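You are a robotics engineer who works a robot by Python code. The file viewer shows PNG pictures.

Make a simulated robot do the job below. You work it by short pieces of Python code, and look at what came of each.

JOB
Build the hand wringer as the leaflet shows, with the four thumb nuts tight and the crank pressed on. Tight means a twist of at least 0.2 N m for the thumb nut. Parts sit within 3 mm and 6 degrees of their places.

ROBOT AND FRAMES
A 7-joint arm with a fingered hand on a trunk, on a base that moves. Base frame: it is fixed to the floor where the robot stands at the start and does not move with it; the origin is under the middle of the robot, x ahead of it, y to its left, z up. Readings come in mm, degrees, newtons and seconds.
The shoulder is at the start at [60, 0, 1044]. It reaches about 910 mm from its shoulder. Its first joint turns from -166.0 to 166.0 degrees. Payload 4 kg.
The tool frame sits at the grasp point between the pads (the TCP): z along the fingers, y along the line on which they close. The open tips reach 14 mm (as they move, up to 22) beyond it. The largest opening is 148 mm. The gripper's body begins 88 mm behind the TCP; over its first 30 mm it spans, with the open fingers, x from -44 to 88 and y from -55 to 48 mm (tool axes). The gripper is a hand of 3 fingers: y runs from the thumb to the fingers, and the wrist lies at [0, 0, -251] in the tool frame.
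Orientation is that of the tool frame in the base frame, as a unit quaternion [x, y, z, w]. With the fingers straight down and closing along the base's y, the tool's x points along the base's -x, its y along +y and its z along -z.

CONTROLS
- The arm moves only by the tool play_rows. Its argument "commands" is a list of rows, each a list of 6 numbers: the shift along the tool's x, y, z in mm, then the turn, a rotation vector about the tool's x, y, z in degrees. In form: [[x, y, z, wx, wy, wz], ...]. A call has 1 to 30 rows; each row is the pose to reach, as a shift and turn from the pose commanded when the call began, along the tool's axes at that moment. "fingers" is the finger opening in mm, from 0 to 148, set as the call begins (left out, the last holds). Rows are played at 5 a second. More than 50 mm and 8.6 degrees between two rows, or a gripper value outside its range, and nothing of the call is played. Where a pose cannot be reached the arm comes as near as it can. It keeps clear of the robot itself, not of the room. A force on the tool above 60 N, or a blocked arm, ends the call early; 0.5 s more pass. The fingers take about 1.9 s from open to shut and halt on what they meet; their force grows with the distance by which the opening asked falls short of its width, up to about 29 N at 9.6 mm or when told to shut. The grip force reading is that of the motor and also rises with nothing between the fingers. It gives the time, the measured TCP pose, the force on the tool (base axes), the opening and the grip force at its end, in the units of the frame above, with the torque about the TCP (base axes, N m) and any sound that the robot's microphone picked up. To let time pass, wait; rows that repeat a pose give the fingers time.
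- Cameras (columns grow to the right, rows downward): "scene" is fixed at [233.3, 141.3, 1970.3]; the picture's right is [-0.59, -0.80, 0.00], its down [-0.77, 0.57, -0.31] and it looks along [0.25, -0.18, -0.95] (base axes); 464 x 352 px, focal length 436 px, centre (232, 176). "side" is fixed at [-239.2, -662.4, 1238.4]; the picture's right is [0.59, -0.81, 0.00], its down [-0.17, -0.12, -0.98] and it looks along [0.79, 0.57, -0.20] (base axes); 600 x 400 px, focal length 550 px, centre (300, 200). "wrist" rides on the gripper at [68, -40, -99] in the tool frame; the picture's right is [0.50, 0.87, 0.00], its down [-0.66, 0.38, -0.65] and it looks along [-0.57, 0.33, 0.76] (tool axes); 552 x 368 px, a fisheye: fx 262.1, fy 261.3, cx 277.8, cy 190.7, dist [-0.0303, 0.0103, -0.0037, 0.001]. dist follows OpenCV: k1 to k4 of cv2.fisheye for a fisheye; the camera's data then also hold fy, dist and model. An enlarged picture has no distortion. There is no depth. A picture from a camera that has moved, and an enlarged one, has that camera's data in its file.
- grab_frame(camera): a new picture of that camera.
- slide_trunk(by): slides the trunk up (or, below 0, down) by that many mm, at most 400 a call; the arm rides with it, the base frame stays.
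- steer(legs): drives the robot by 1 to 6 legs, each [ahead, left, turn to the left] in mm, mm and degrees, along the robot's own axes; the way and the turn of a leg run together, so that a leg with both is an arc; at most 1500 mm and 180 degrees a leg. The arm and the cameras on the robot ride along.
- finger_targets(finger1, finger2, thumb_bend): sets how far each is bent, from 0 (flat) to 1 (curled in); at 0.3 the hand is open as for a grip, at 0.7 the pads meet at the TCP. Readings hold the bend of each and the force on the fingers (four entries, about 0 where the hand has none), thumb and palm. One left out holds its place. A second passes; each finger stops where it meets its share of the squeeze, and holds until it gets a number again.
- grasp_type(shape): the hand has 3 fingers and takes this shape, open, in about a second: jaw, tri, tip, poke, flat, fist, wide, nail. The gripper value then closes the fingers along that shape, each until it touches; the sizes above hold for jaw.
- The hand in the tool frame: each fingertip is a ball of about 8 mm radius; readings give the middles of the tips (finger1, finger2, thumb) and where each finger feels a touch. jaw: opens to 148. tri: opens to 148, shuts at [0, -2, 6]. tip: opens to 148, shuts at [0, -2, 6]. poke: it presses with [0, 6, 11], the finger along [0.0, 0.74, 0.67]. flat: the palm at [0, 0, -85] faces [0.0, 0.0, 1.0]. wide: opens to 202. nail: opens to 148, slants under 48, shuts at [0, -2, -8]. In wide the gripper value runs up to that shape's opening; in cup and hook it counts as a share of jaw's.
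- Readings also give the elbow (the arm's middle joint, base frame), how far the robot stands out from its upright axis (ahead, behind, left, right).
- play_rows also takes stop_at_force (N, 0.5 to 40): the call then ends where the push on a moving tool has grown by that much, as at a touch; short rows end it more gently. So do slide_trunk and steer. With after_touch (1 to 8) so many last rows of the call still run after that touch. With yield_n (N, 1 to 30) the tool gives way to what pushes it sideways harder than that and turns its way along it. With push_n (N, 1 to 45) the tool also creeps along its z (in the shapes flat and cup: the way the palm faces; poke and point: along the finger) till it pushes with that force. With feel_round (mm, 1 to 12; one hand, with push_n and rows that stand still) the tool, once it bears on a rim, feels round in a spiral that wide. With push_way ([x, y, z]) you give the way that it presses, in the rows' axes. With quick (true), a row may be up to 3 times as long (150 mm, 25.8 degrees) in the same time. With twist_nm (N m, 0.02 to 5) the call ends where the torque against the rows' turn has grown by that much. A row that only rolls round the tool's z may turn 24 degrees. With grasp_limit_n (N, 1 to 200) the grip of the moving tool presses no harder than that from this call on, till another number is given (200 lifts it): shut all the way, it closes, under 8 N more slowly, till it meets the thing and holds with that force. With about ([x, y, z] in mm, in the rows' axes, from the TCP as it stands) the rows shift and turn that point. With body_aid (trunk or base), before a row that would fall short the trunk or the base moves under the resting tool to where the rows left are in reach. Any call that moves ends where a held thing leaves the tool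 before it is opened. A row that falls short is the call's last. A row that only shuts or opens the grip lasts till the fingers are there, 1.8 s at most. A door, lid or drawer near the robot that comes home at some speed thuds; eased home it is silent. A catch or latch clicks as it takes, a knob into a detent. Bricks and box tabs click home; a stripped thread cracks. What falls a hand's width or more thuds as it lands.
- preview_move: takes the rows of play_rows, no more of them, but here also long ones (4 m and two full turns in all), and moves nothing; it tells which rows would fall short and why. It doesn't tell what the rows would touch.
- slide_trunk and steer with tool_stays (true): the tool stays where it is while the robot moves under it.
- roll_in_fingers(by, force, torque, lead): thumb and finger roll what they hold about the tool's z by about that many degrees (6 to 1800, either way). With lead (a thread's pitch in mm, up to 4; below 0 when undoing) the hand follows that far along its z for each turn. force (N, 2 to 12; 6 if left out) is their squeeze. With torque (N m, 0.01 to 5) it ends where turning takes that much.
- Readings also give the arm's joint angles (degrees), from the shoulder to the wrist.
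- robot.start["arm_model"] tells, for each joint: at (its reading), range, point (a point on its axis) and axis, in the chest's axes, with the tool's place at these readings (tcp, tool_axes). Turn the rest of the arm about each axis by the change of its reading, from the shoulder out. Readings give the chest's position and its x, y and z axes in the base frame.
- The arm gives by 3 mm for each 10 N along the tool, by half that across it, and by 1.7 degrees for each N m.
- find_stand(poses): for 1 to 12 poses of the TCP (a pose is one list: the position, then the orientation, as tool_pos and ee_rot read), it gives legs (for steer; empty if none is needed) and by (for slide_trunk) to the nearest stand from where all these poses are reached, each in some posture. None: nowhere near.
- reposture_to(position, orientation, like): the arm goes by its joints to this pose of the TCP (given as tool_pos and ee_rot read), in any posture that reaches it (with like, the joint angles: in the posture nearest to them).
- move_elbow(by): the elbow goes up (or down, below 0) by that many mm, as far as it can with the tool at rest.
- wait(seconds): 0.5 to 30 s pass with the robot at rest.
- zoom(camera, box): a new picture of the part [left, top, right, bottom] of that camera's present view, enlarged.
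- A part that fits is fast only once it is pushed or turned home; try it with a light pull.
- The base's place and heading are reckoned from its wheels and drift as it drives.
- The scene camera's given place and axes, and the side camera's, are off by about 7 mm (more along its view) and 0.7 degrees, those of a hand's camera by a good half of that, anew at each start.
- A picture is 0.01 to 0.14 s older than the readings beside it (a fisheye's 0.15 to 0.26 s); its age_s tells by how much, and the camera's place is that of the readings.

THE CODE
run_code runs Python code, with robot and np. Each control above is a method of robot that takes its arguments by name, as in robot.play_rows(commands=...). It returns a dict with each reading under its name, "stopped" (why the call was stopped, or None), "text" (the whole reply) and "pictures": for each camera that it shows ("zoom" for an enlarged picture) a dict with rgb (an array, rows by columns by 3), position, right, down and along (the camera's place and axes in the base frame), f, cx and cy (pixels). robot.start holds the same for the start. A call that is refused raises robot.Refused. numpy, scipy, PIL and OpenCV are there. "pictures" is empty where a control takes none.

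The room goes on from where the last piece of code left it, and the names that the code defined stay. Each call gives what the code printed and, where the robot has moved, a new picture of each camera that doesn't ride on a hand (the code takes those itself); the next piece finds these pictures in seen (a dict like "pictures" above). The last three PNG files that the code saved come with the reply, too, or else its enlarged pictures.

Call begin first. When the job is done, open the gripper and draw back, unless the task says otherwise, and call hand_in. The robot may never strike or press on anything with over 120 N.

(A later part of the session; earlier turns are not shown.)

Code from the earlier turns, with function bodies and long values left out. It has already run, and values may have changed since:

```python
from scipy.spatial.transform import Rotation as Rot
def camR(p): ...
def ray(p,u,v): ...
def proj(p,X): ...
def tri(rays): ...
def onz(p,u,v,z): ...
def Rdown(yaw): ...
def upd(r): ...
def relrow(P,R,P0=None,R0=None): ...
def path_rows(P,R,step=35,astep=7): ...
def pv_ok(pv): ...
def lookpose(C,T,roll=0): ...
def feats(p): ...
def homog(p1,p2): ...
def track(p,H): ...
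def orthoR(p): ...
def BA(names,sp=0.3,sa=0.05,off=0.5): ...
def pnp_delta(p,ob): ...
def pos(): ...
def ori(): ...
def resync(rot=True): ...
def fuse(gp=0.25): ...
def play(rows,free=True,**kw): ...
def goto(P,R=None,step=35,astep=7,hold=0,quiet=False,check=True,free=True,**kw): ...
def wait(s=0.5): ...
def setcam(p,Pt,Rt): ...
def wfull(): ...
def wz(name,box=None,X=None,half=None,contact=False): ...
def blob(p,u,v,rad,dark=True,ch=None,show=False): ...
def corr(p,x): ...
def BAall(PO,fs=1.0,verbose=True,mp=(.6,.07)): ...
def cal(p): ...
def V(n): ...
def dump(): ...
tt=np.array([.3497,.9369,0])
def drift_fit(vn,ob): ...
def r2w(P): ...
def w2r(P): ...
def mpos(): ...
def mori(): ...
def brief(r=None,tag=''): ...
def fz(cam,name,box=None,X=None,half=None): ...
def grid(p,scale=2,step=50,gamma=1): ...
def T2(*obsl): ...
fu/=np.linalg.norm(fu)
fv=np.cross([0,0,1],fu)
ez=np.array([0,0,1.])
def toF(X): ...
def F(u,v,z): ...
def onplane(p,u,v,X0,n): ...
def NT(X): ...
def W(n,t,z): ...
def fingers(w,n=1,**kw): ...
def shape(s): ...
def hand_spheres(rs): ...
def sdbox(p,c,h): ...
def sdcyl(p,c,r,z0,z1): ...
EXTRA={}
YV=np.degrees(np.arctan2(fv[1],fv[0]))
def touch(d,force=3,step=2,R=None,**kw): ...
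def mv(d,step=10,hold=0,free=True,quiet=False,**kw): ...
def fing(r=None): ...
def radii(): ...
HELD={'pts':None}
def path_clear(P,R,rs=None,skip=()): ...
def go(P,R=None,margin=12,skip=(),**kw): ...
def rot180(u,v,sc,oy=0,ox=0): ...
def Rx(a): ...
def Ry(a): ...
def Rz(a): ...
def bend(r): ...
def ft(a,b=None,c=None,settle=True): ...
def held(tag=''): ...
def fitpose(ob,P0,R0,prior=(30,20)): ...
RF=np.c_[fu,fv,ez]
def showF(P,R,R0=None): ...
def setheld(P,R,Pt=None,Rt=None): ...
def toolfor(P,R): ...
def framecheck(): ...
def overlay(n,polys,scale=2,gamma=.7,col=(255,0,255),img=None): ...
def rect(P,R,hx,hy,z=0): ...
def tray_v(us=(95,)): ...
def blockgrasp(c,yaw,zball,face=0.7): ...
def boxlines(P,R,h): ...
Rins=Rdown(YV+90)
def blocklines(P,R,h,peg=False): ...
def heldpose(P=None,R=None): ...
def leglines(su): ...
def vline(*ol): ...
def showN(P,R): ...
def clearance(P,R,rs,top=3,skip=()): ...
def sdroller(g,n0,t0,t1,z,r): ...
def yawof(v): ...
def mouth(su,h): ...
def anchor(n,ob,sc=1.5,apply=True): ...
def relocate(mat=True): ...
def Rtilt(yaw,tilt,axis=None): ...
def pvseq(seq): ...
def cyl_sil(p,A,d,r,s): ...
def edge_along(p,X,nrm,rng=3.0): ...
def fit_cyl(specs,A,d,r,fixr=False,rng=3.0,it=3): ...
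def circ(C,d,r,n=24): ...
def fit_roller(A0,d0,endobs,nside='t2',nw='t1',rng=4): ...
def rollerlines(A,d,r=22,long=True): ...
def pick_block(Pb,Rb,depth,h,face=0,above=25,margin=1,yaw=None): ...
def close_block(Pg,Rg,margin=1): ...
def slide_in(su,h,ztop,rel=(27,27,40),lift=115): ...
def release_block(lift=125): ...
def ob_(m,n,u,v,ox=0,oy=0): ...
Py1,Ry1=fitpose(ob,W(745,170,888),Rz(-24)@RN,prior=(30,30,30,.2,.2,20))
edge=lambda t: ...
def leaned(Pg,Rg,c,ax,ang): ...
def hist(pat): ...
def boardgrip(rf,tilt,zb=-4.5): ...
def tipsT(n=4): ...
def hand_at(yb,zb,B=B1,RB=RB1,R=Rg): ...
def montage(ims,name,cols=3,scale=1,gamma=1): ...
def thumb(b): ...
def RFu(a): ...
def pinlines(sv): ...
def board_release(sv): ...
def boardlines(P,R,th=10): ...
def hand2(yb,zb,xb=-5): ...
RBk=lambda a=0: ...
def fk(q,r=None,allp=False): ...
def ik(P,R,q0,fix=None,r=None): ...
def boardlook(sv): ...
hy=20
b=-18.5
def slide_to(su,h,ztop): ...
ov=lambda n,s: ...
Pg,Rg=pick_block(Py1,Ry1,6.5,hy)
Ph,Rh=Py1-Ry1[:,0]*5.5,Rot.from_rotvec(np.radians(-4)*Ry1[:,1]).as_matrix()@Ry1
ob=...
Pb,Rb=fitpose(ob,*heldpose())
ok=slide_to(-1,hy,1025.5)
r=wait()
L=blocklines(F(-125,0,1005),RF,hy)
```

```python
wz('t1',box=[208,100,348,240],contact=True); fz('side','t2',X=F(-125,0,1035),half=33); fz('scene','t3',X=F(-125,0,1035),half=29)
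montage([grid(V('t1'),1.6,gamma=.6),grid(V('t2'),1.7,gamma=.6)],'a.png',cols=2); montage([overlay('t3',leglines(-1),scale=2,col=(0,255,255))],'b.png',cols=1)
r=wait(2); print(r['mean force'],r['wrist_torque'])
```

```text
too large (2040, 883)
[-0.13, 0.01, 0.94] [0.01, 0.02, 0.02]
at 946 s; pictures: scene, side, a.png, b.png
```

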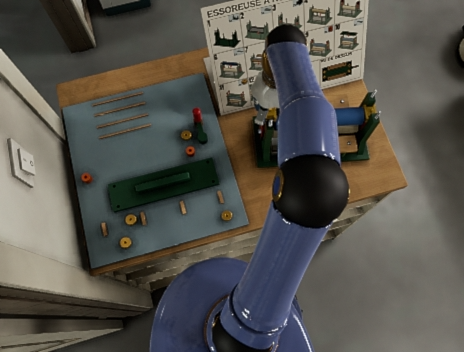

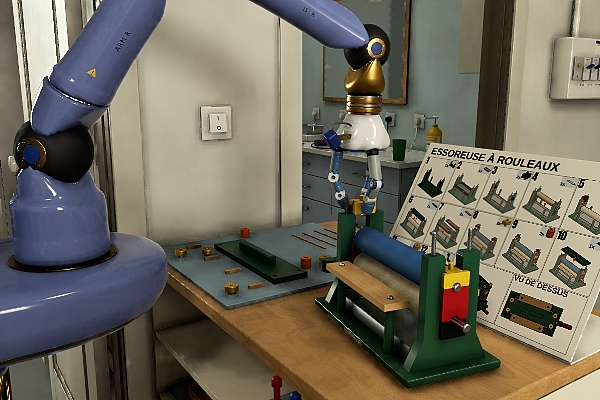

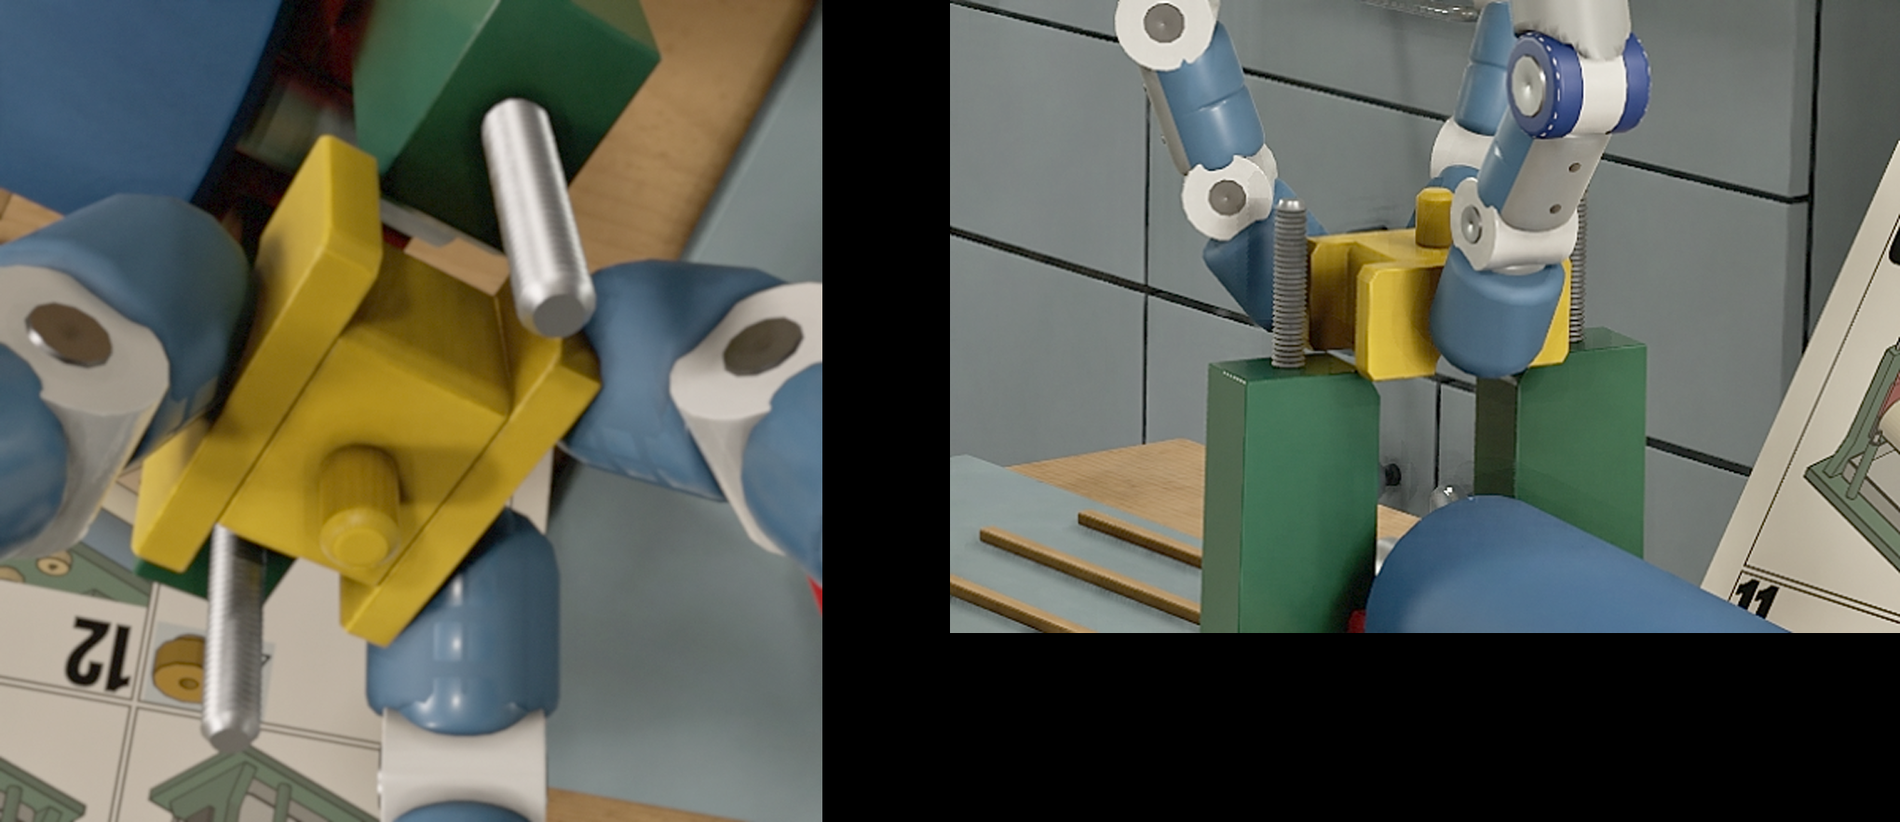

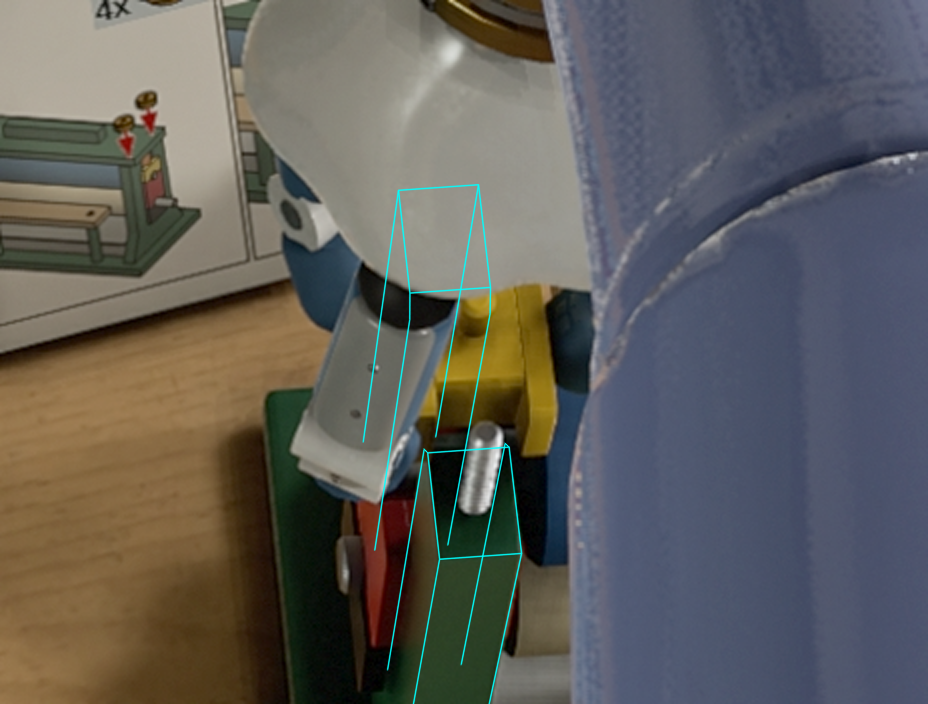

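```python
sw=1.6*1900/2040; ss=1.7*1900/2040
d=anchor('t1',[(F(-125,-28,1058.3),560,315),(F(-125,28,1058.3),234,738),(F(-133,-40,1028.2),661,57)],sc=sw)
ob=[(m,'t1',u,v,sw) for m,u,v in(([13.8,-20,b],324,134),([9,-20,b],375,157),([13.8,-18.5,0],327,252),([9,-18.5,0],378,278),([13.8,18.5,0],135,556),([9,18.5,0],180,572),([-9,-18.5,0],558,357),([-13.8,-18.5,0],601,381),([-9,18.5,0],346,634),([-13.8,18.5,0],384,648),([0,0,10],359,546))]
ob+=[(m,'t2',u-950,v,ss) for m,u,v in(([0,0,10],1435,189),([13.8,-20,-1.5],1369,275),([13.8,-20,b],1369,374),([13.8,20,b],1568,357))]
ob+=[(m,'t3',u,v,2) for m,u,v in(([13.8,-20,b],547,452),([9,-20,b],523,454))]
Pb,Rb=fitpose(ob,*heldpose()); showF(Pb,Rb); print(toF(pos())-toF(mpos()))
setheld(Pb,Rb,pos()-[0,0,0.3],ori())
go(*toolfor(F(-125,0,1051),RF),step=1,astep=1,margin=-1,free=False,hold=2); r=wait(); showF(*heldpose(mpos(),ori()))
wz('t1',box=[208,100,348,240]); fz('side','t2',X=F(-125,0,1035),half=33); fz('scene','t3',X=F(-125,0,1035),half=29)
ov=lambda n,s:overlay(n,blocklines(*heldpose(),hy),scale=s,img=overlay(n,leglines(-1),scale=s,gamma=.55,col=(0,255,255)))
montage([ov('t1',1.6),ov('t3',2)],'a.png',cols=2)
```

```text
view shift (u,v,z) [0.5 1.  0.4] res [0.1 0.3 0.5]
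  fit residuals [0.3 0.1 0.4 0.3 0.3 0.3 0.8 0.5 0.4 0.4 0.3 0.2 0.7 0.3 1.  0.3 0.2]
  in frame [-123.8    0.  1048.4] turn about u,v,z [0.75, -0.08, -0.04]
[-0.1  0.1  0. ]
 t 947.0 pos [ 567.6 -196.6 1051. ] F [-0.2  0.2 -1. ] T [0.01, 0.01, 0.03] w 26.9 gf 7.5 elb_nt 306 80 stop None 
  in frame [-124.9    3.4 1050.9] turn about u,v,z [0.0, 0.0, 0.0]
at 948 s; pictures: scene, side, a.png
```

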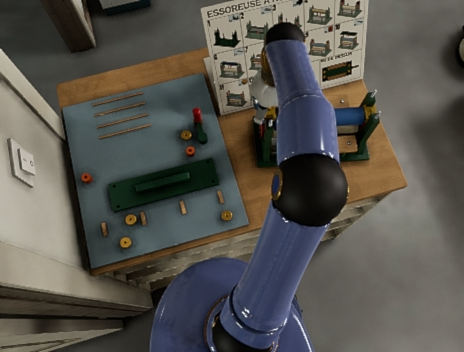

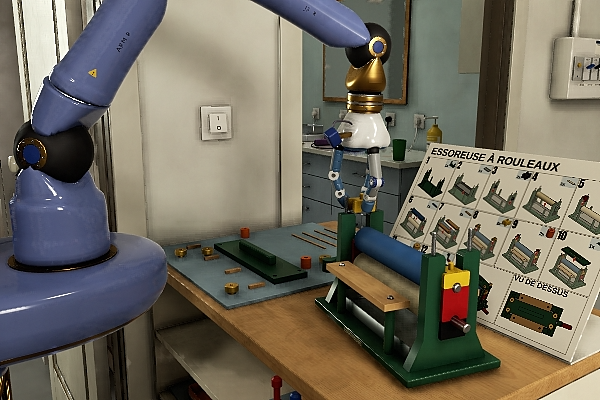

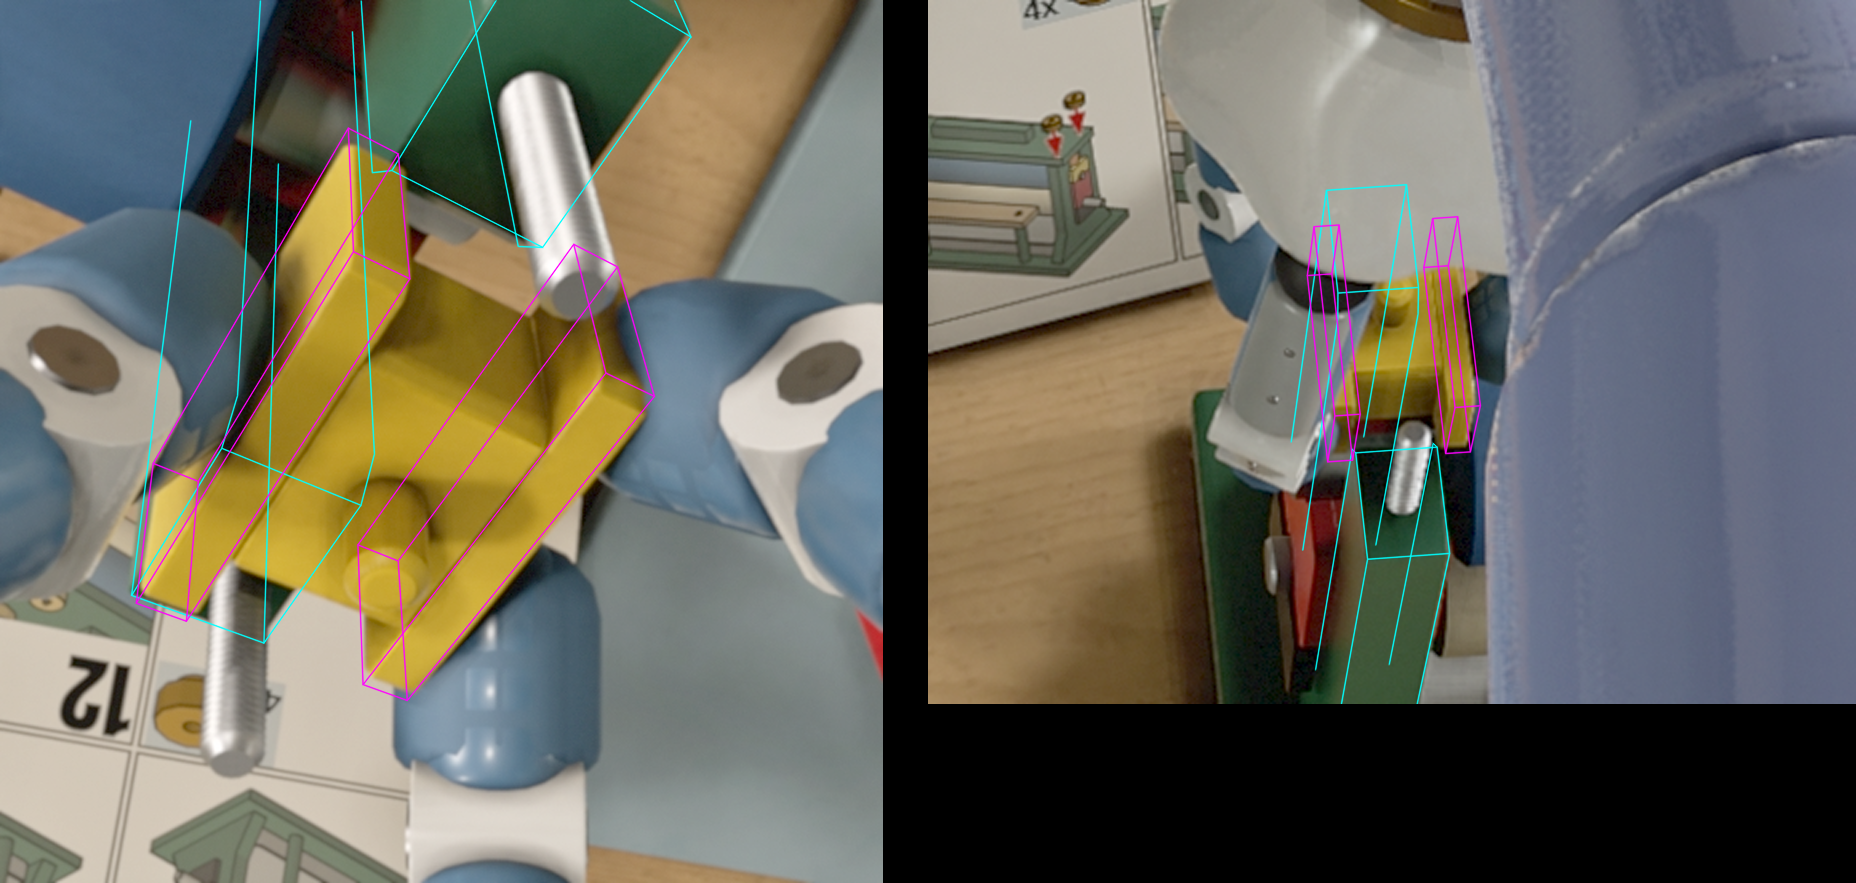

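```python
setheld(heldpose()[0]-0.2*fu+1.7*fv,heldpose()[1])
go(*toolfor(F(-125,0,1050.5),RF),step=1,margin=-1,free=False)
ok=slide_to(-1,hy,1025.5); r=wait(); fing(r)
if ok: release_block(lift=80)
fz('side','t2',X=F(-125,0,1010),half=33); wait(); wz('t1',box=[218,60,378,220])
montage([overlay('t1',L,scale=1.4),overlay('t2',L,scale=1.6)],'a.png',cols=2)
```

```text
t 948.2 pos [ 564.1 -195.2 1051.2] F [ 0.1 -0.4 -0.8] T [0.0, 0.02, 0.04] w 26.9 gf 7.2 elb_nt 301 79 stop None 
 t 950.3 pos [ 563.9 -194.7 1042.4] F [-0.1 -0.9  0. ] T [0.0, -0.04, -0.01] w 26.9 gf 6.9 elb_nt 305 76 stop stopped in row 8: the force on the tool changed by as much as was asked; the commanded pose now lies on the row's line, as far along as the tool got {'stopped in row 8': "the force on the tool changed by as much as was asked; the commanded pose now lies on the row's line, as far along as the tool got"}
   w 26.9 gf 6.9 ff [3.5, 3.6, 0.0, 0.0, 7.4, 0.0] tips [[12.3, 11.0, 9.6], [-13.8, 11.0, 8.8], [-0.4, -29.2, 7.2]] touch [[12.8, 4.2, 9.0], [-13.9, 4.9, 9.5], [-0.4, -23.2, 6.3]] F [-0.1, -0.9, 0.0]
   w 26.9 gf 7.6 ff [3.6, 3.6, 0.0, 0.1, 7.3, 0.0] tips [[12.3, 11.0, 9.6], [-13.8, 11.0, 8.8], [-0.4, -29.2, 7.2]] touch [[12.6, 4.9, 9.0], [-14.1, 4.9, 9.1], [0.0, -23.2, 7.0]] F [0.03, -0.45, 0.17]
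at 951 s; pictures: scene, side, a.png
```

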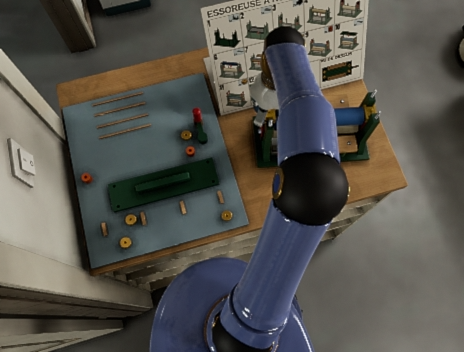

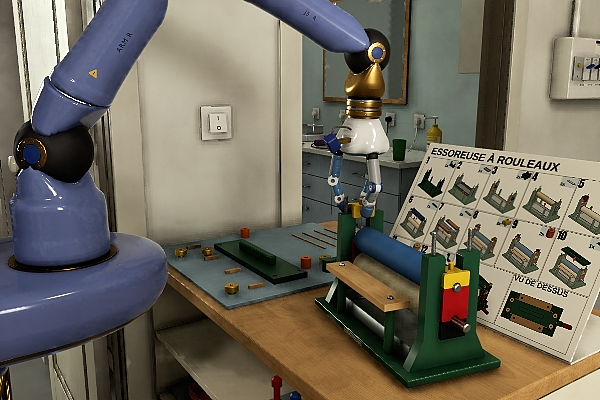

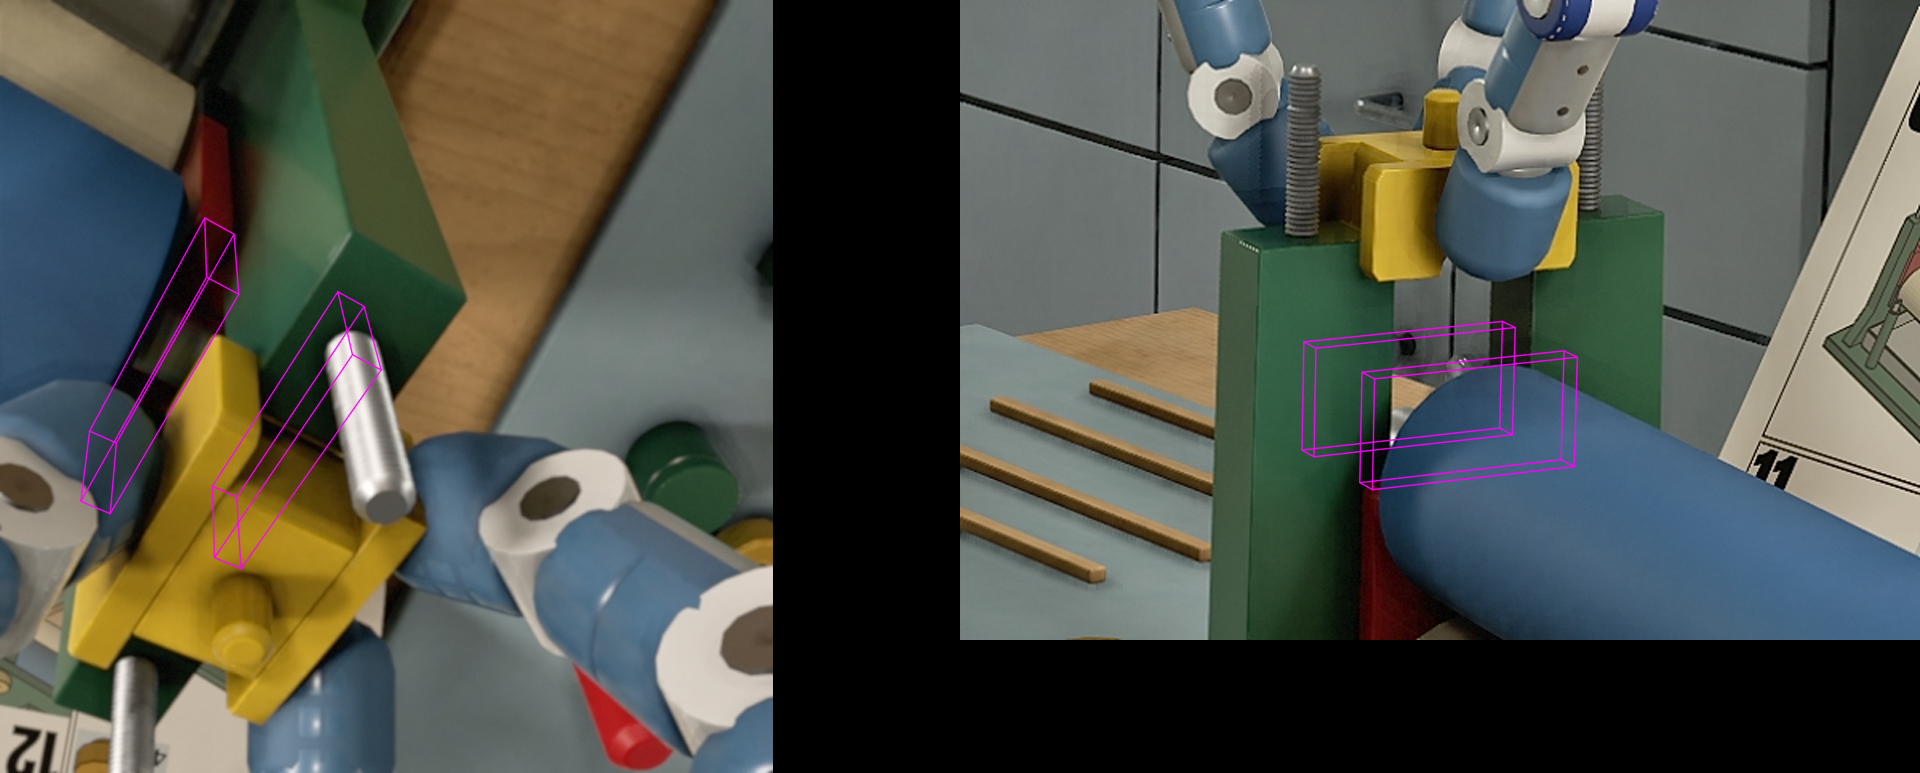

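```python
r=go(pos()+0.6*fv+[0,0,-5],step=1,margin=-1,stop_at_force=3,free=False); r=wait(); fing(r); print(toF(heldpose(mpos(),ori())[0]))
if np.linalg.norm(r['mean force'])<2:
    dz=1025.5-toF(heldpose()[0])[2]
    r=go(pos()+[0,0,dz],step=2,margin=-1,stop_at_force=3,free=False); s_=r['stopped']; r=wait(); fing(r); print(toF(heldpose(mpos(),ori())[0]))
    if toF(heldpose()[0])[2]<1028: release_block(lift=80)
fz('side','t2',X=F(-125,0,1010),half=33); wait(); wz('t1',box=[218,60,378,220])
montage([overlay('t1',L,scale=1.4),overlay('t2',L,scale=1.6)],'a.png',cols=2)
```

```text
t 952.8 pos [ 565.3 -196.  1036.2] F [ 0.2  0.2 -0.5] T [0.02, 0.03, -0.03] w 26.9 gf 7.1 elb_nt 304 77 stop None 
   w 26.9 gf 7.0 ff [3.6, 3.6, 0.0, 0.0, 7.3, 0.0] tips [[12.3, 11.0, 9.6], [-13.8, 11.0, 8.8], [-0.4, -29.2, 7.2]] touch [[13.1, 5.5, 8.3], [-13.6, 5.1, 9.4], [0.4, -23.1, 6.8]] F [-0.11, -0.31, -0.4]
[-124.5    2.9 1036.1]
 t 954.8 pos [ 565.2 -196.9 1024.2] F [ 0.   0.3 -0.2] T [-0.01, 0.02, -0.01] w 26.9 gf 7.2 elb_nt 309 74 stop None 
   w 26.9 gf 7.1 ff [3.5, 3.7, 0.1, 0.0, 7.3, 0.0] tips [[12.3, 11.0, 9.6], [-13.8, 11.0, 8.8], [-0.4, -29.2, 7.2]] touch [[13.2, 4.7, 8.4], [-13.7, 4.9, 8.9], [0.1, -22.6, 6.5]] F [-0.04, 0.18, -0.13]
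[-123.8    3.2 1024.3]
   w 46.5 gf 0.1 ff [0.0, 0.0, 0.0, 0.0, 0.0, 0.0] tips [[24.1, 14.0, 6.3], [-25.4, 14.2, 5.7], [-0.3, -42.6, 5.9]] touch None F [-0.09, -0.16, -0.02]
 t 960.9 pos [ 563.6 -195.3 1104.8] F [0.3 0.  0.7] T [0.0, 0.03, 0.01] w 46.5 gf 0.2 elb_nt 289 89 stop None 
   w 46.5 gf 0.2 ff [0.1, 0.1, 0.0, 0.0, 0.0, 0.0] tips [[24.1, 14.0, 6.3], [-25.4, 14.2, 5.7], [-0.3, -42.6, 5.9]] touch None F [0.3, 0.0, 0.7]
at 961 s; pictures: scene, side, a.png
```

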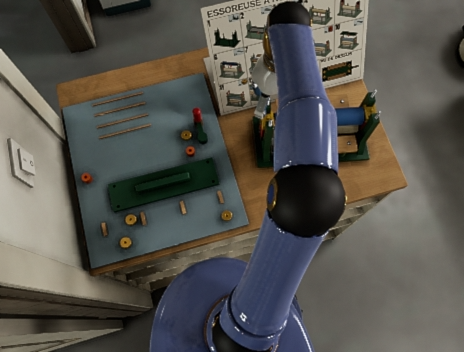

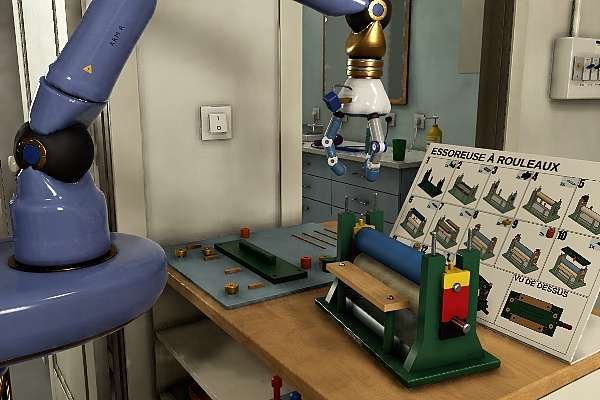

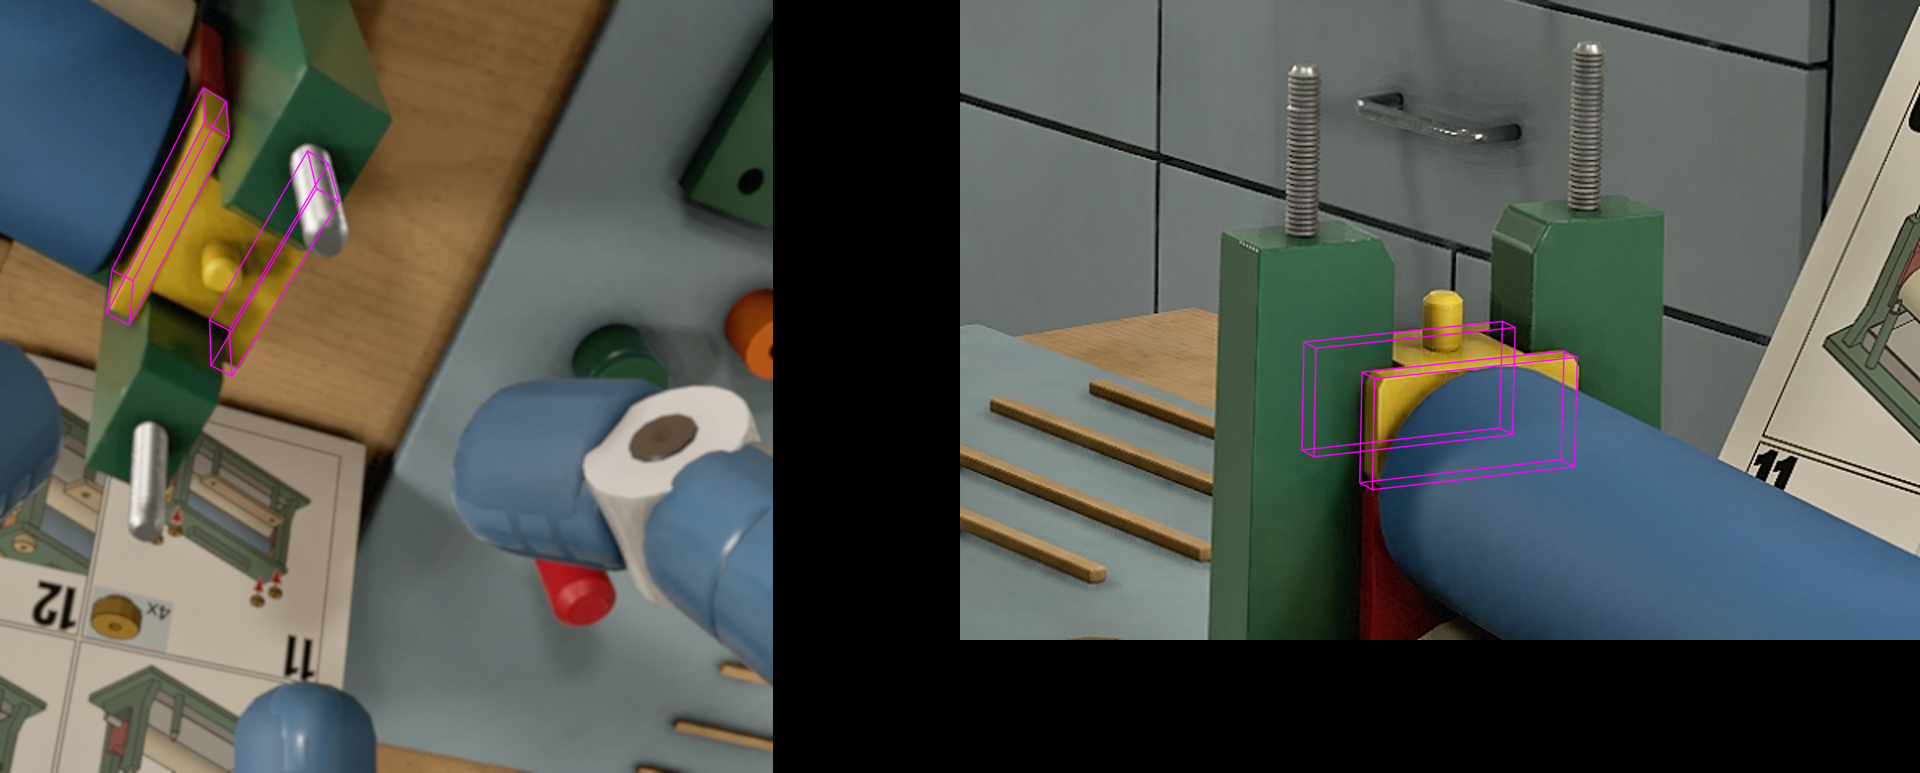

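```python
def cyllines(P,R,r,h,hole=None): 
    L=[circ(P,R[:,2],r),circ(P-R[:,2]*h,R[:,2],r)]
    return L+([circ(P,R[:,2],hole)] if hole else [])
O1=W(618.3,204,889.3); hb=21
def cylgrasp(C,yaw,depth,c=10.5):
    R=Rdown(yaw); return C+R[:,1]*c+[0,0,-depth+6],R
Pg,Rg=cylgrasp(O1,58,7); EXTRA.pop('or1'); print(clearance(Pg,Rg,[20,20,38],4))
play([[0]*6],grasp_limit_n=7); r=ft(bend(20),bend(20),bend(38))
go(W(600,200,1100),Rg); go(Pg+[0,0,70],Rg); go(Pg+[0,0,28],Rg,step=10,margin=5); wait()
wz('t1',box=[198,90,358,250]); fz('side','t2',X=O1,half=33); fz('scene','sp',X=F(0,0,1015),half=50)
fz('side','dpL',X=F(-125,0,1015),half=33); fz('side','dpR',X=F(125,0,1015),half=33)
L=cyllines(O1,np.eye(3),11,hb,4)
montage([overlay('t1',L,scale=1.5),overlay('t2',L,scale=1.6)],'a.png',cols=2)
L=[circ(F(su*125,0,z),ez,r_) for su in(-1,1) for z,r_ in((1015,2.3),(1005,3.5))]
montage([overlay('sp',L,scale=2),overlay('dpL',L,scale=1.5),overlay('dpR',L,scale=1.5)],'b.png',cols=2)
```

```text
[(5.9, 'bar', 2), (6.3, 'mat', 2), (8.0, 'nutA', 12), (12.4, 'crank', 22)]
 t 964.8 pos [ 632.9  -23.9 1098.9] F [-0.4  0.2 -0.1] T [0.04, 0.0, -0.01] w 38.5 gf 0.1 elb_nt 295 161 stop None 
 t 966.2 pos [655.6 -14.2 957. ] F [ 0.  -0.8 -0.8] T [-0.03, 0.01, 0.05] w 38.5 gf 0.0 elb_nt 367 149 stop None 
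 t 967.6 pos [656.7 -15.1 917.8] F [0.2 0.7 0.1] T [-0.01, 0.0, -0.01] w 38.5 gf 0.1 elb_nt 388 149 stop None
at 968 s; pictures: scene, side, a.png, b.png
```

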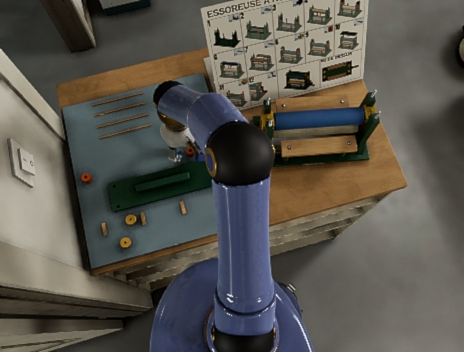

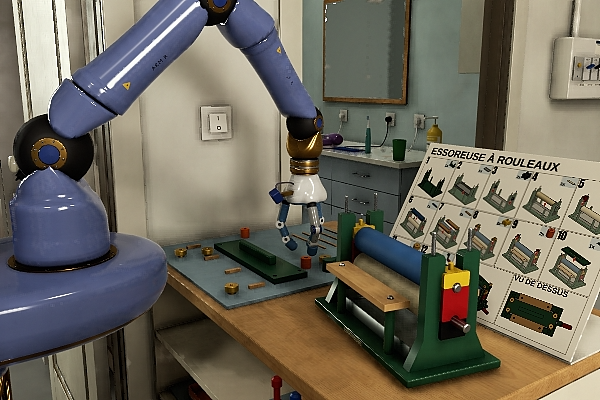

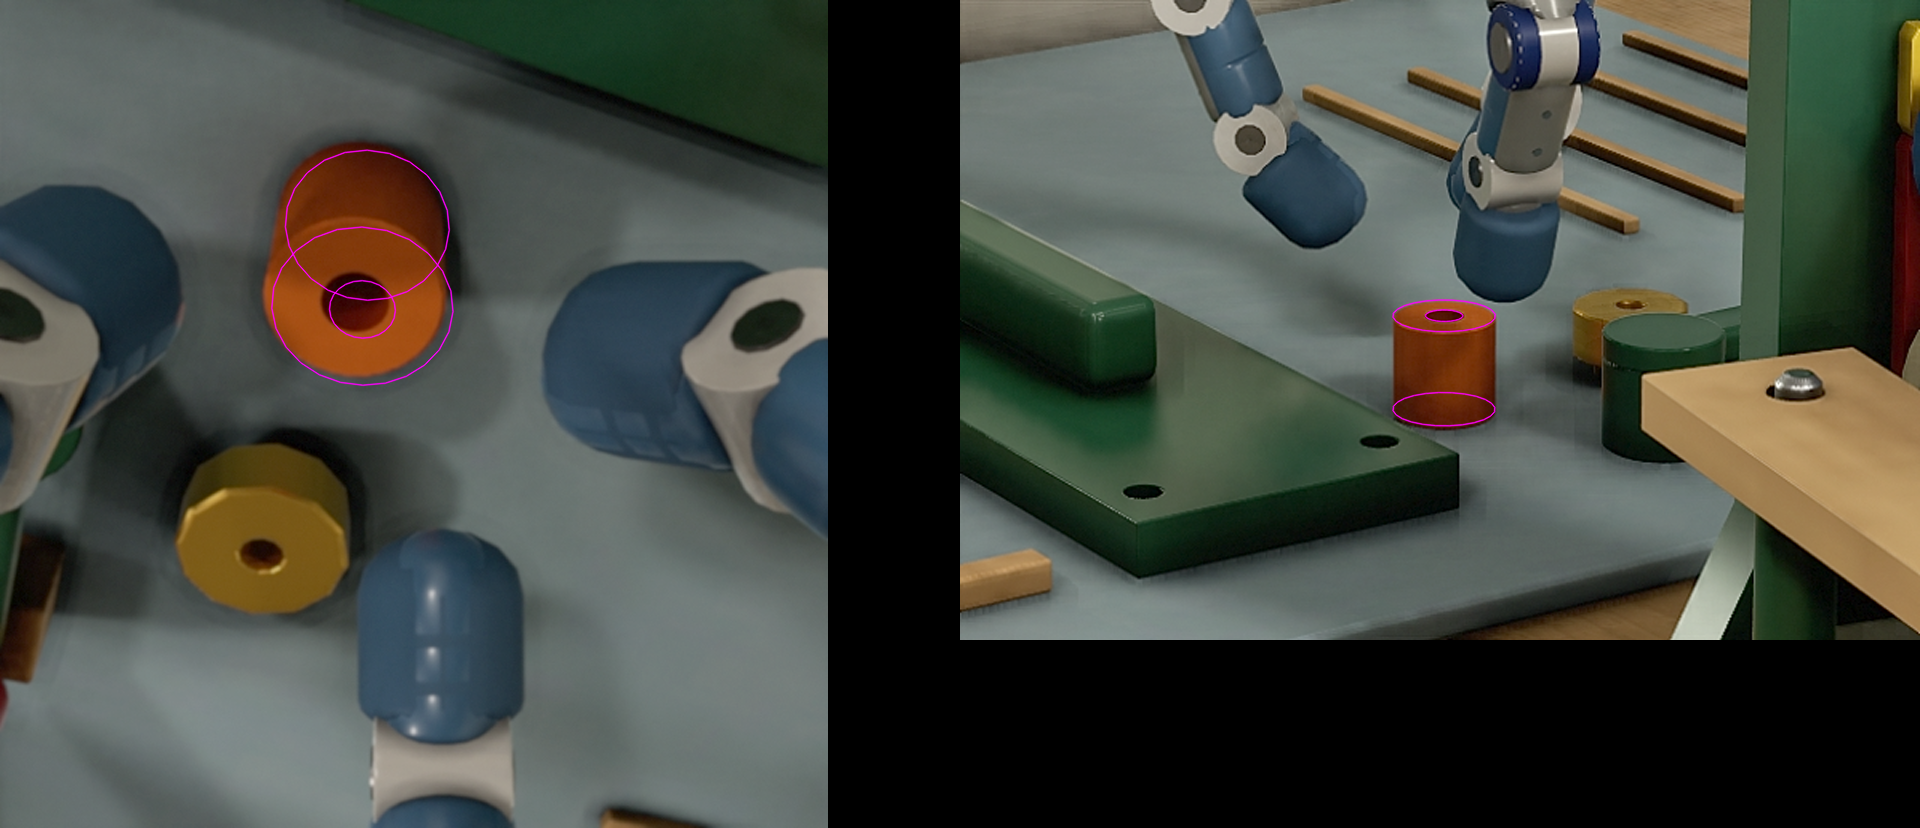

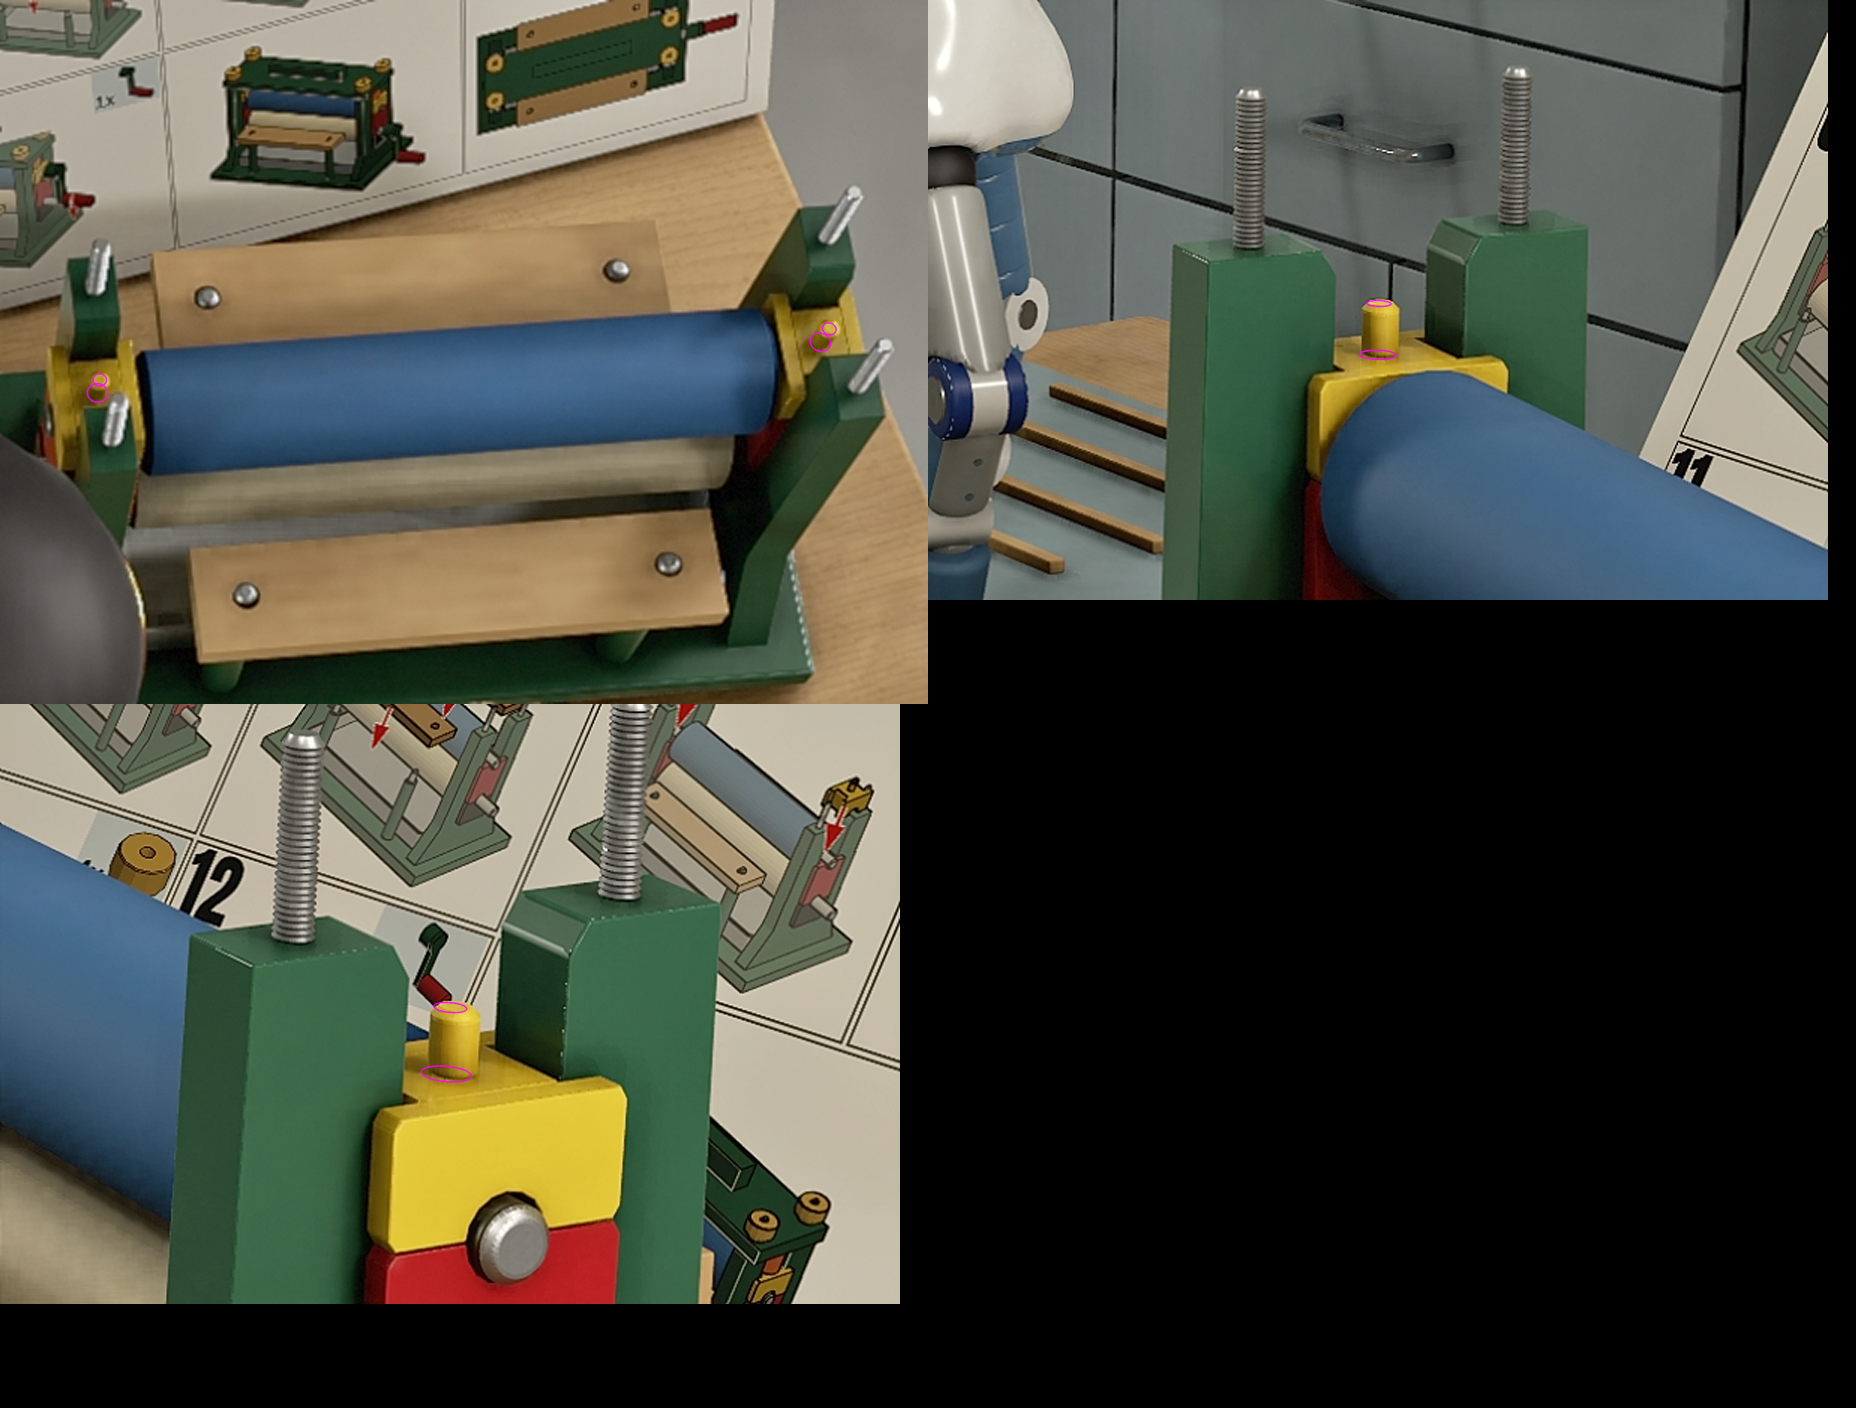

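```python
hb=21.8
C=onz(V('t1'),355/1.5,302/1.5,889.3); print(C-O1, mpos()-pos())
Pg,Rg=cylgrasp(C,58,7)
r=go(Pg,Rg,step=3,margin=1,stop_at_force=2.5); fing(r)
if r['stopped']: raise RuntimeError('touch')
r=ft(bend(14),bend(14),bend(33)); fing(r)
r=ft(bend(9),bend(9),bend(26)); fing(r)
setheld(C+Rg[:,1]*1.5,Rz(YV-90+0)@np.eye(3) if False else RF)
r=mv([0,0,10],step=2,hold=2,free=False); r=wait(); fing(r); held()
wz('t1',box=[218,110,338,230]); fz('side','t2',X=O1+[0,0,10],half=33)
L=cyllines(*heldpose(),11,hb,4)
montage([overlay('t1',L,scale=1.5),overlay('t2',L,scale=1.6)],'a.png',cols=2)
```

```text
[-1.1 -0.8  0. ] [0.5 0.8 1.3]
 t 970.4 pos [655.7 -17.1 887.7] F [ 0.1  0.1 -0.4] T [0.01, 0.02, 0.01] w 38.5 gf 0.0 elb_nt 403 145 stop None 
   w 38.5 gf 0.0 ff [0.0, 0.0, 0.0, 0.1, 0.1, 0.0] tips [[18.2, 9.6, 5.6], [-18.3, 11.4, 6.2], [0.4, -40.0, 5.3]] touch None F [0.1, 0.1, -0.4]
   w 27.3 gf 0.1 ff [0.1, 0.1, 0.1, 0.0, 0.0, 0.0] tips [[12.0, 6.8, 6.1], [-11.6, 7.1, 4.7], [0.3, -34.6, 5.9]] touch None F [0.02, -0.18, 0.14]
   w 18.1 gf 3.7 ff [2.2, 2.7, 0.0, 0.0, 3.1, 0.0] tips [[8.2, 4.8, 6.8], [-7.5, 4.9, 5.9], [-0.2, -27.2, 6.3]] touch [[5.6, -0.5, 6.9], [-4.8, 0.2, 6.0], [-1.4, -20.6, 5.7]] F [0.16, 0.37, 0.47]
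 t 975.3 pos [656.1 -17.9 898.4] F [ 0.7 -0.1  0.6] T [0.03, 0.01, -0.02] w 18.1 gf 3.6 elb_nt 394 147 stop None 
   w 18.1 gf 3.8 ff [2.1, 2.6, 0.0, 0.0, 3.2, 0.0] tips [[8.2, 4.8, 6.8], [-7.0, 5.7, 5.9], [-0.2, -27.2, 6.3]] touch [[5.8, -1.6, 7.3], [-4.0, 0.6, 6.4], [-0.9, -21.2, 5.3]] F [0.07, -0.2, -0.11]
at 976 s; pictures: scene, side, a.png
```

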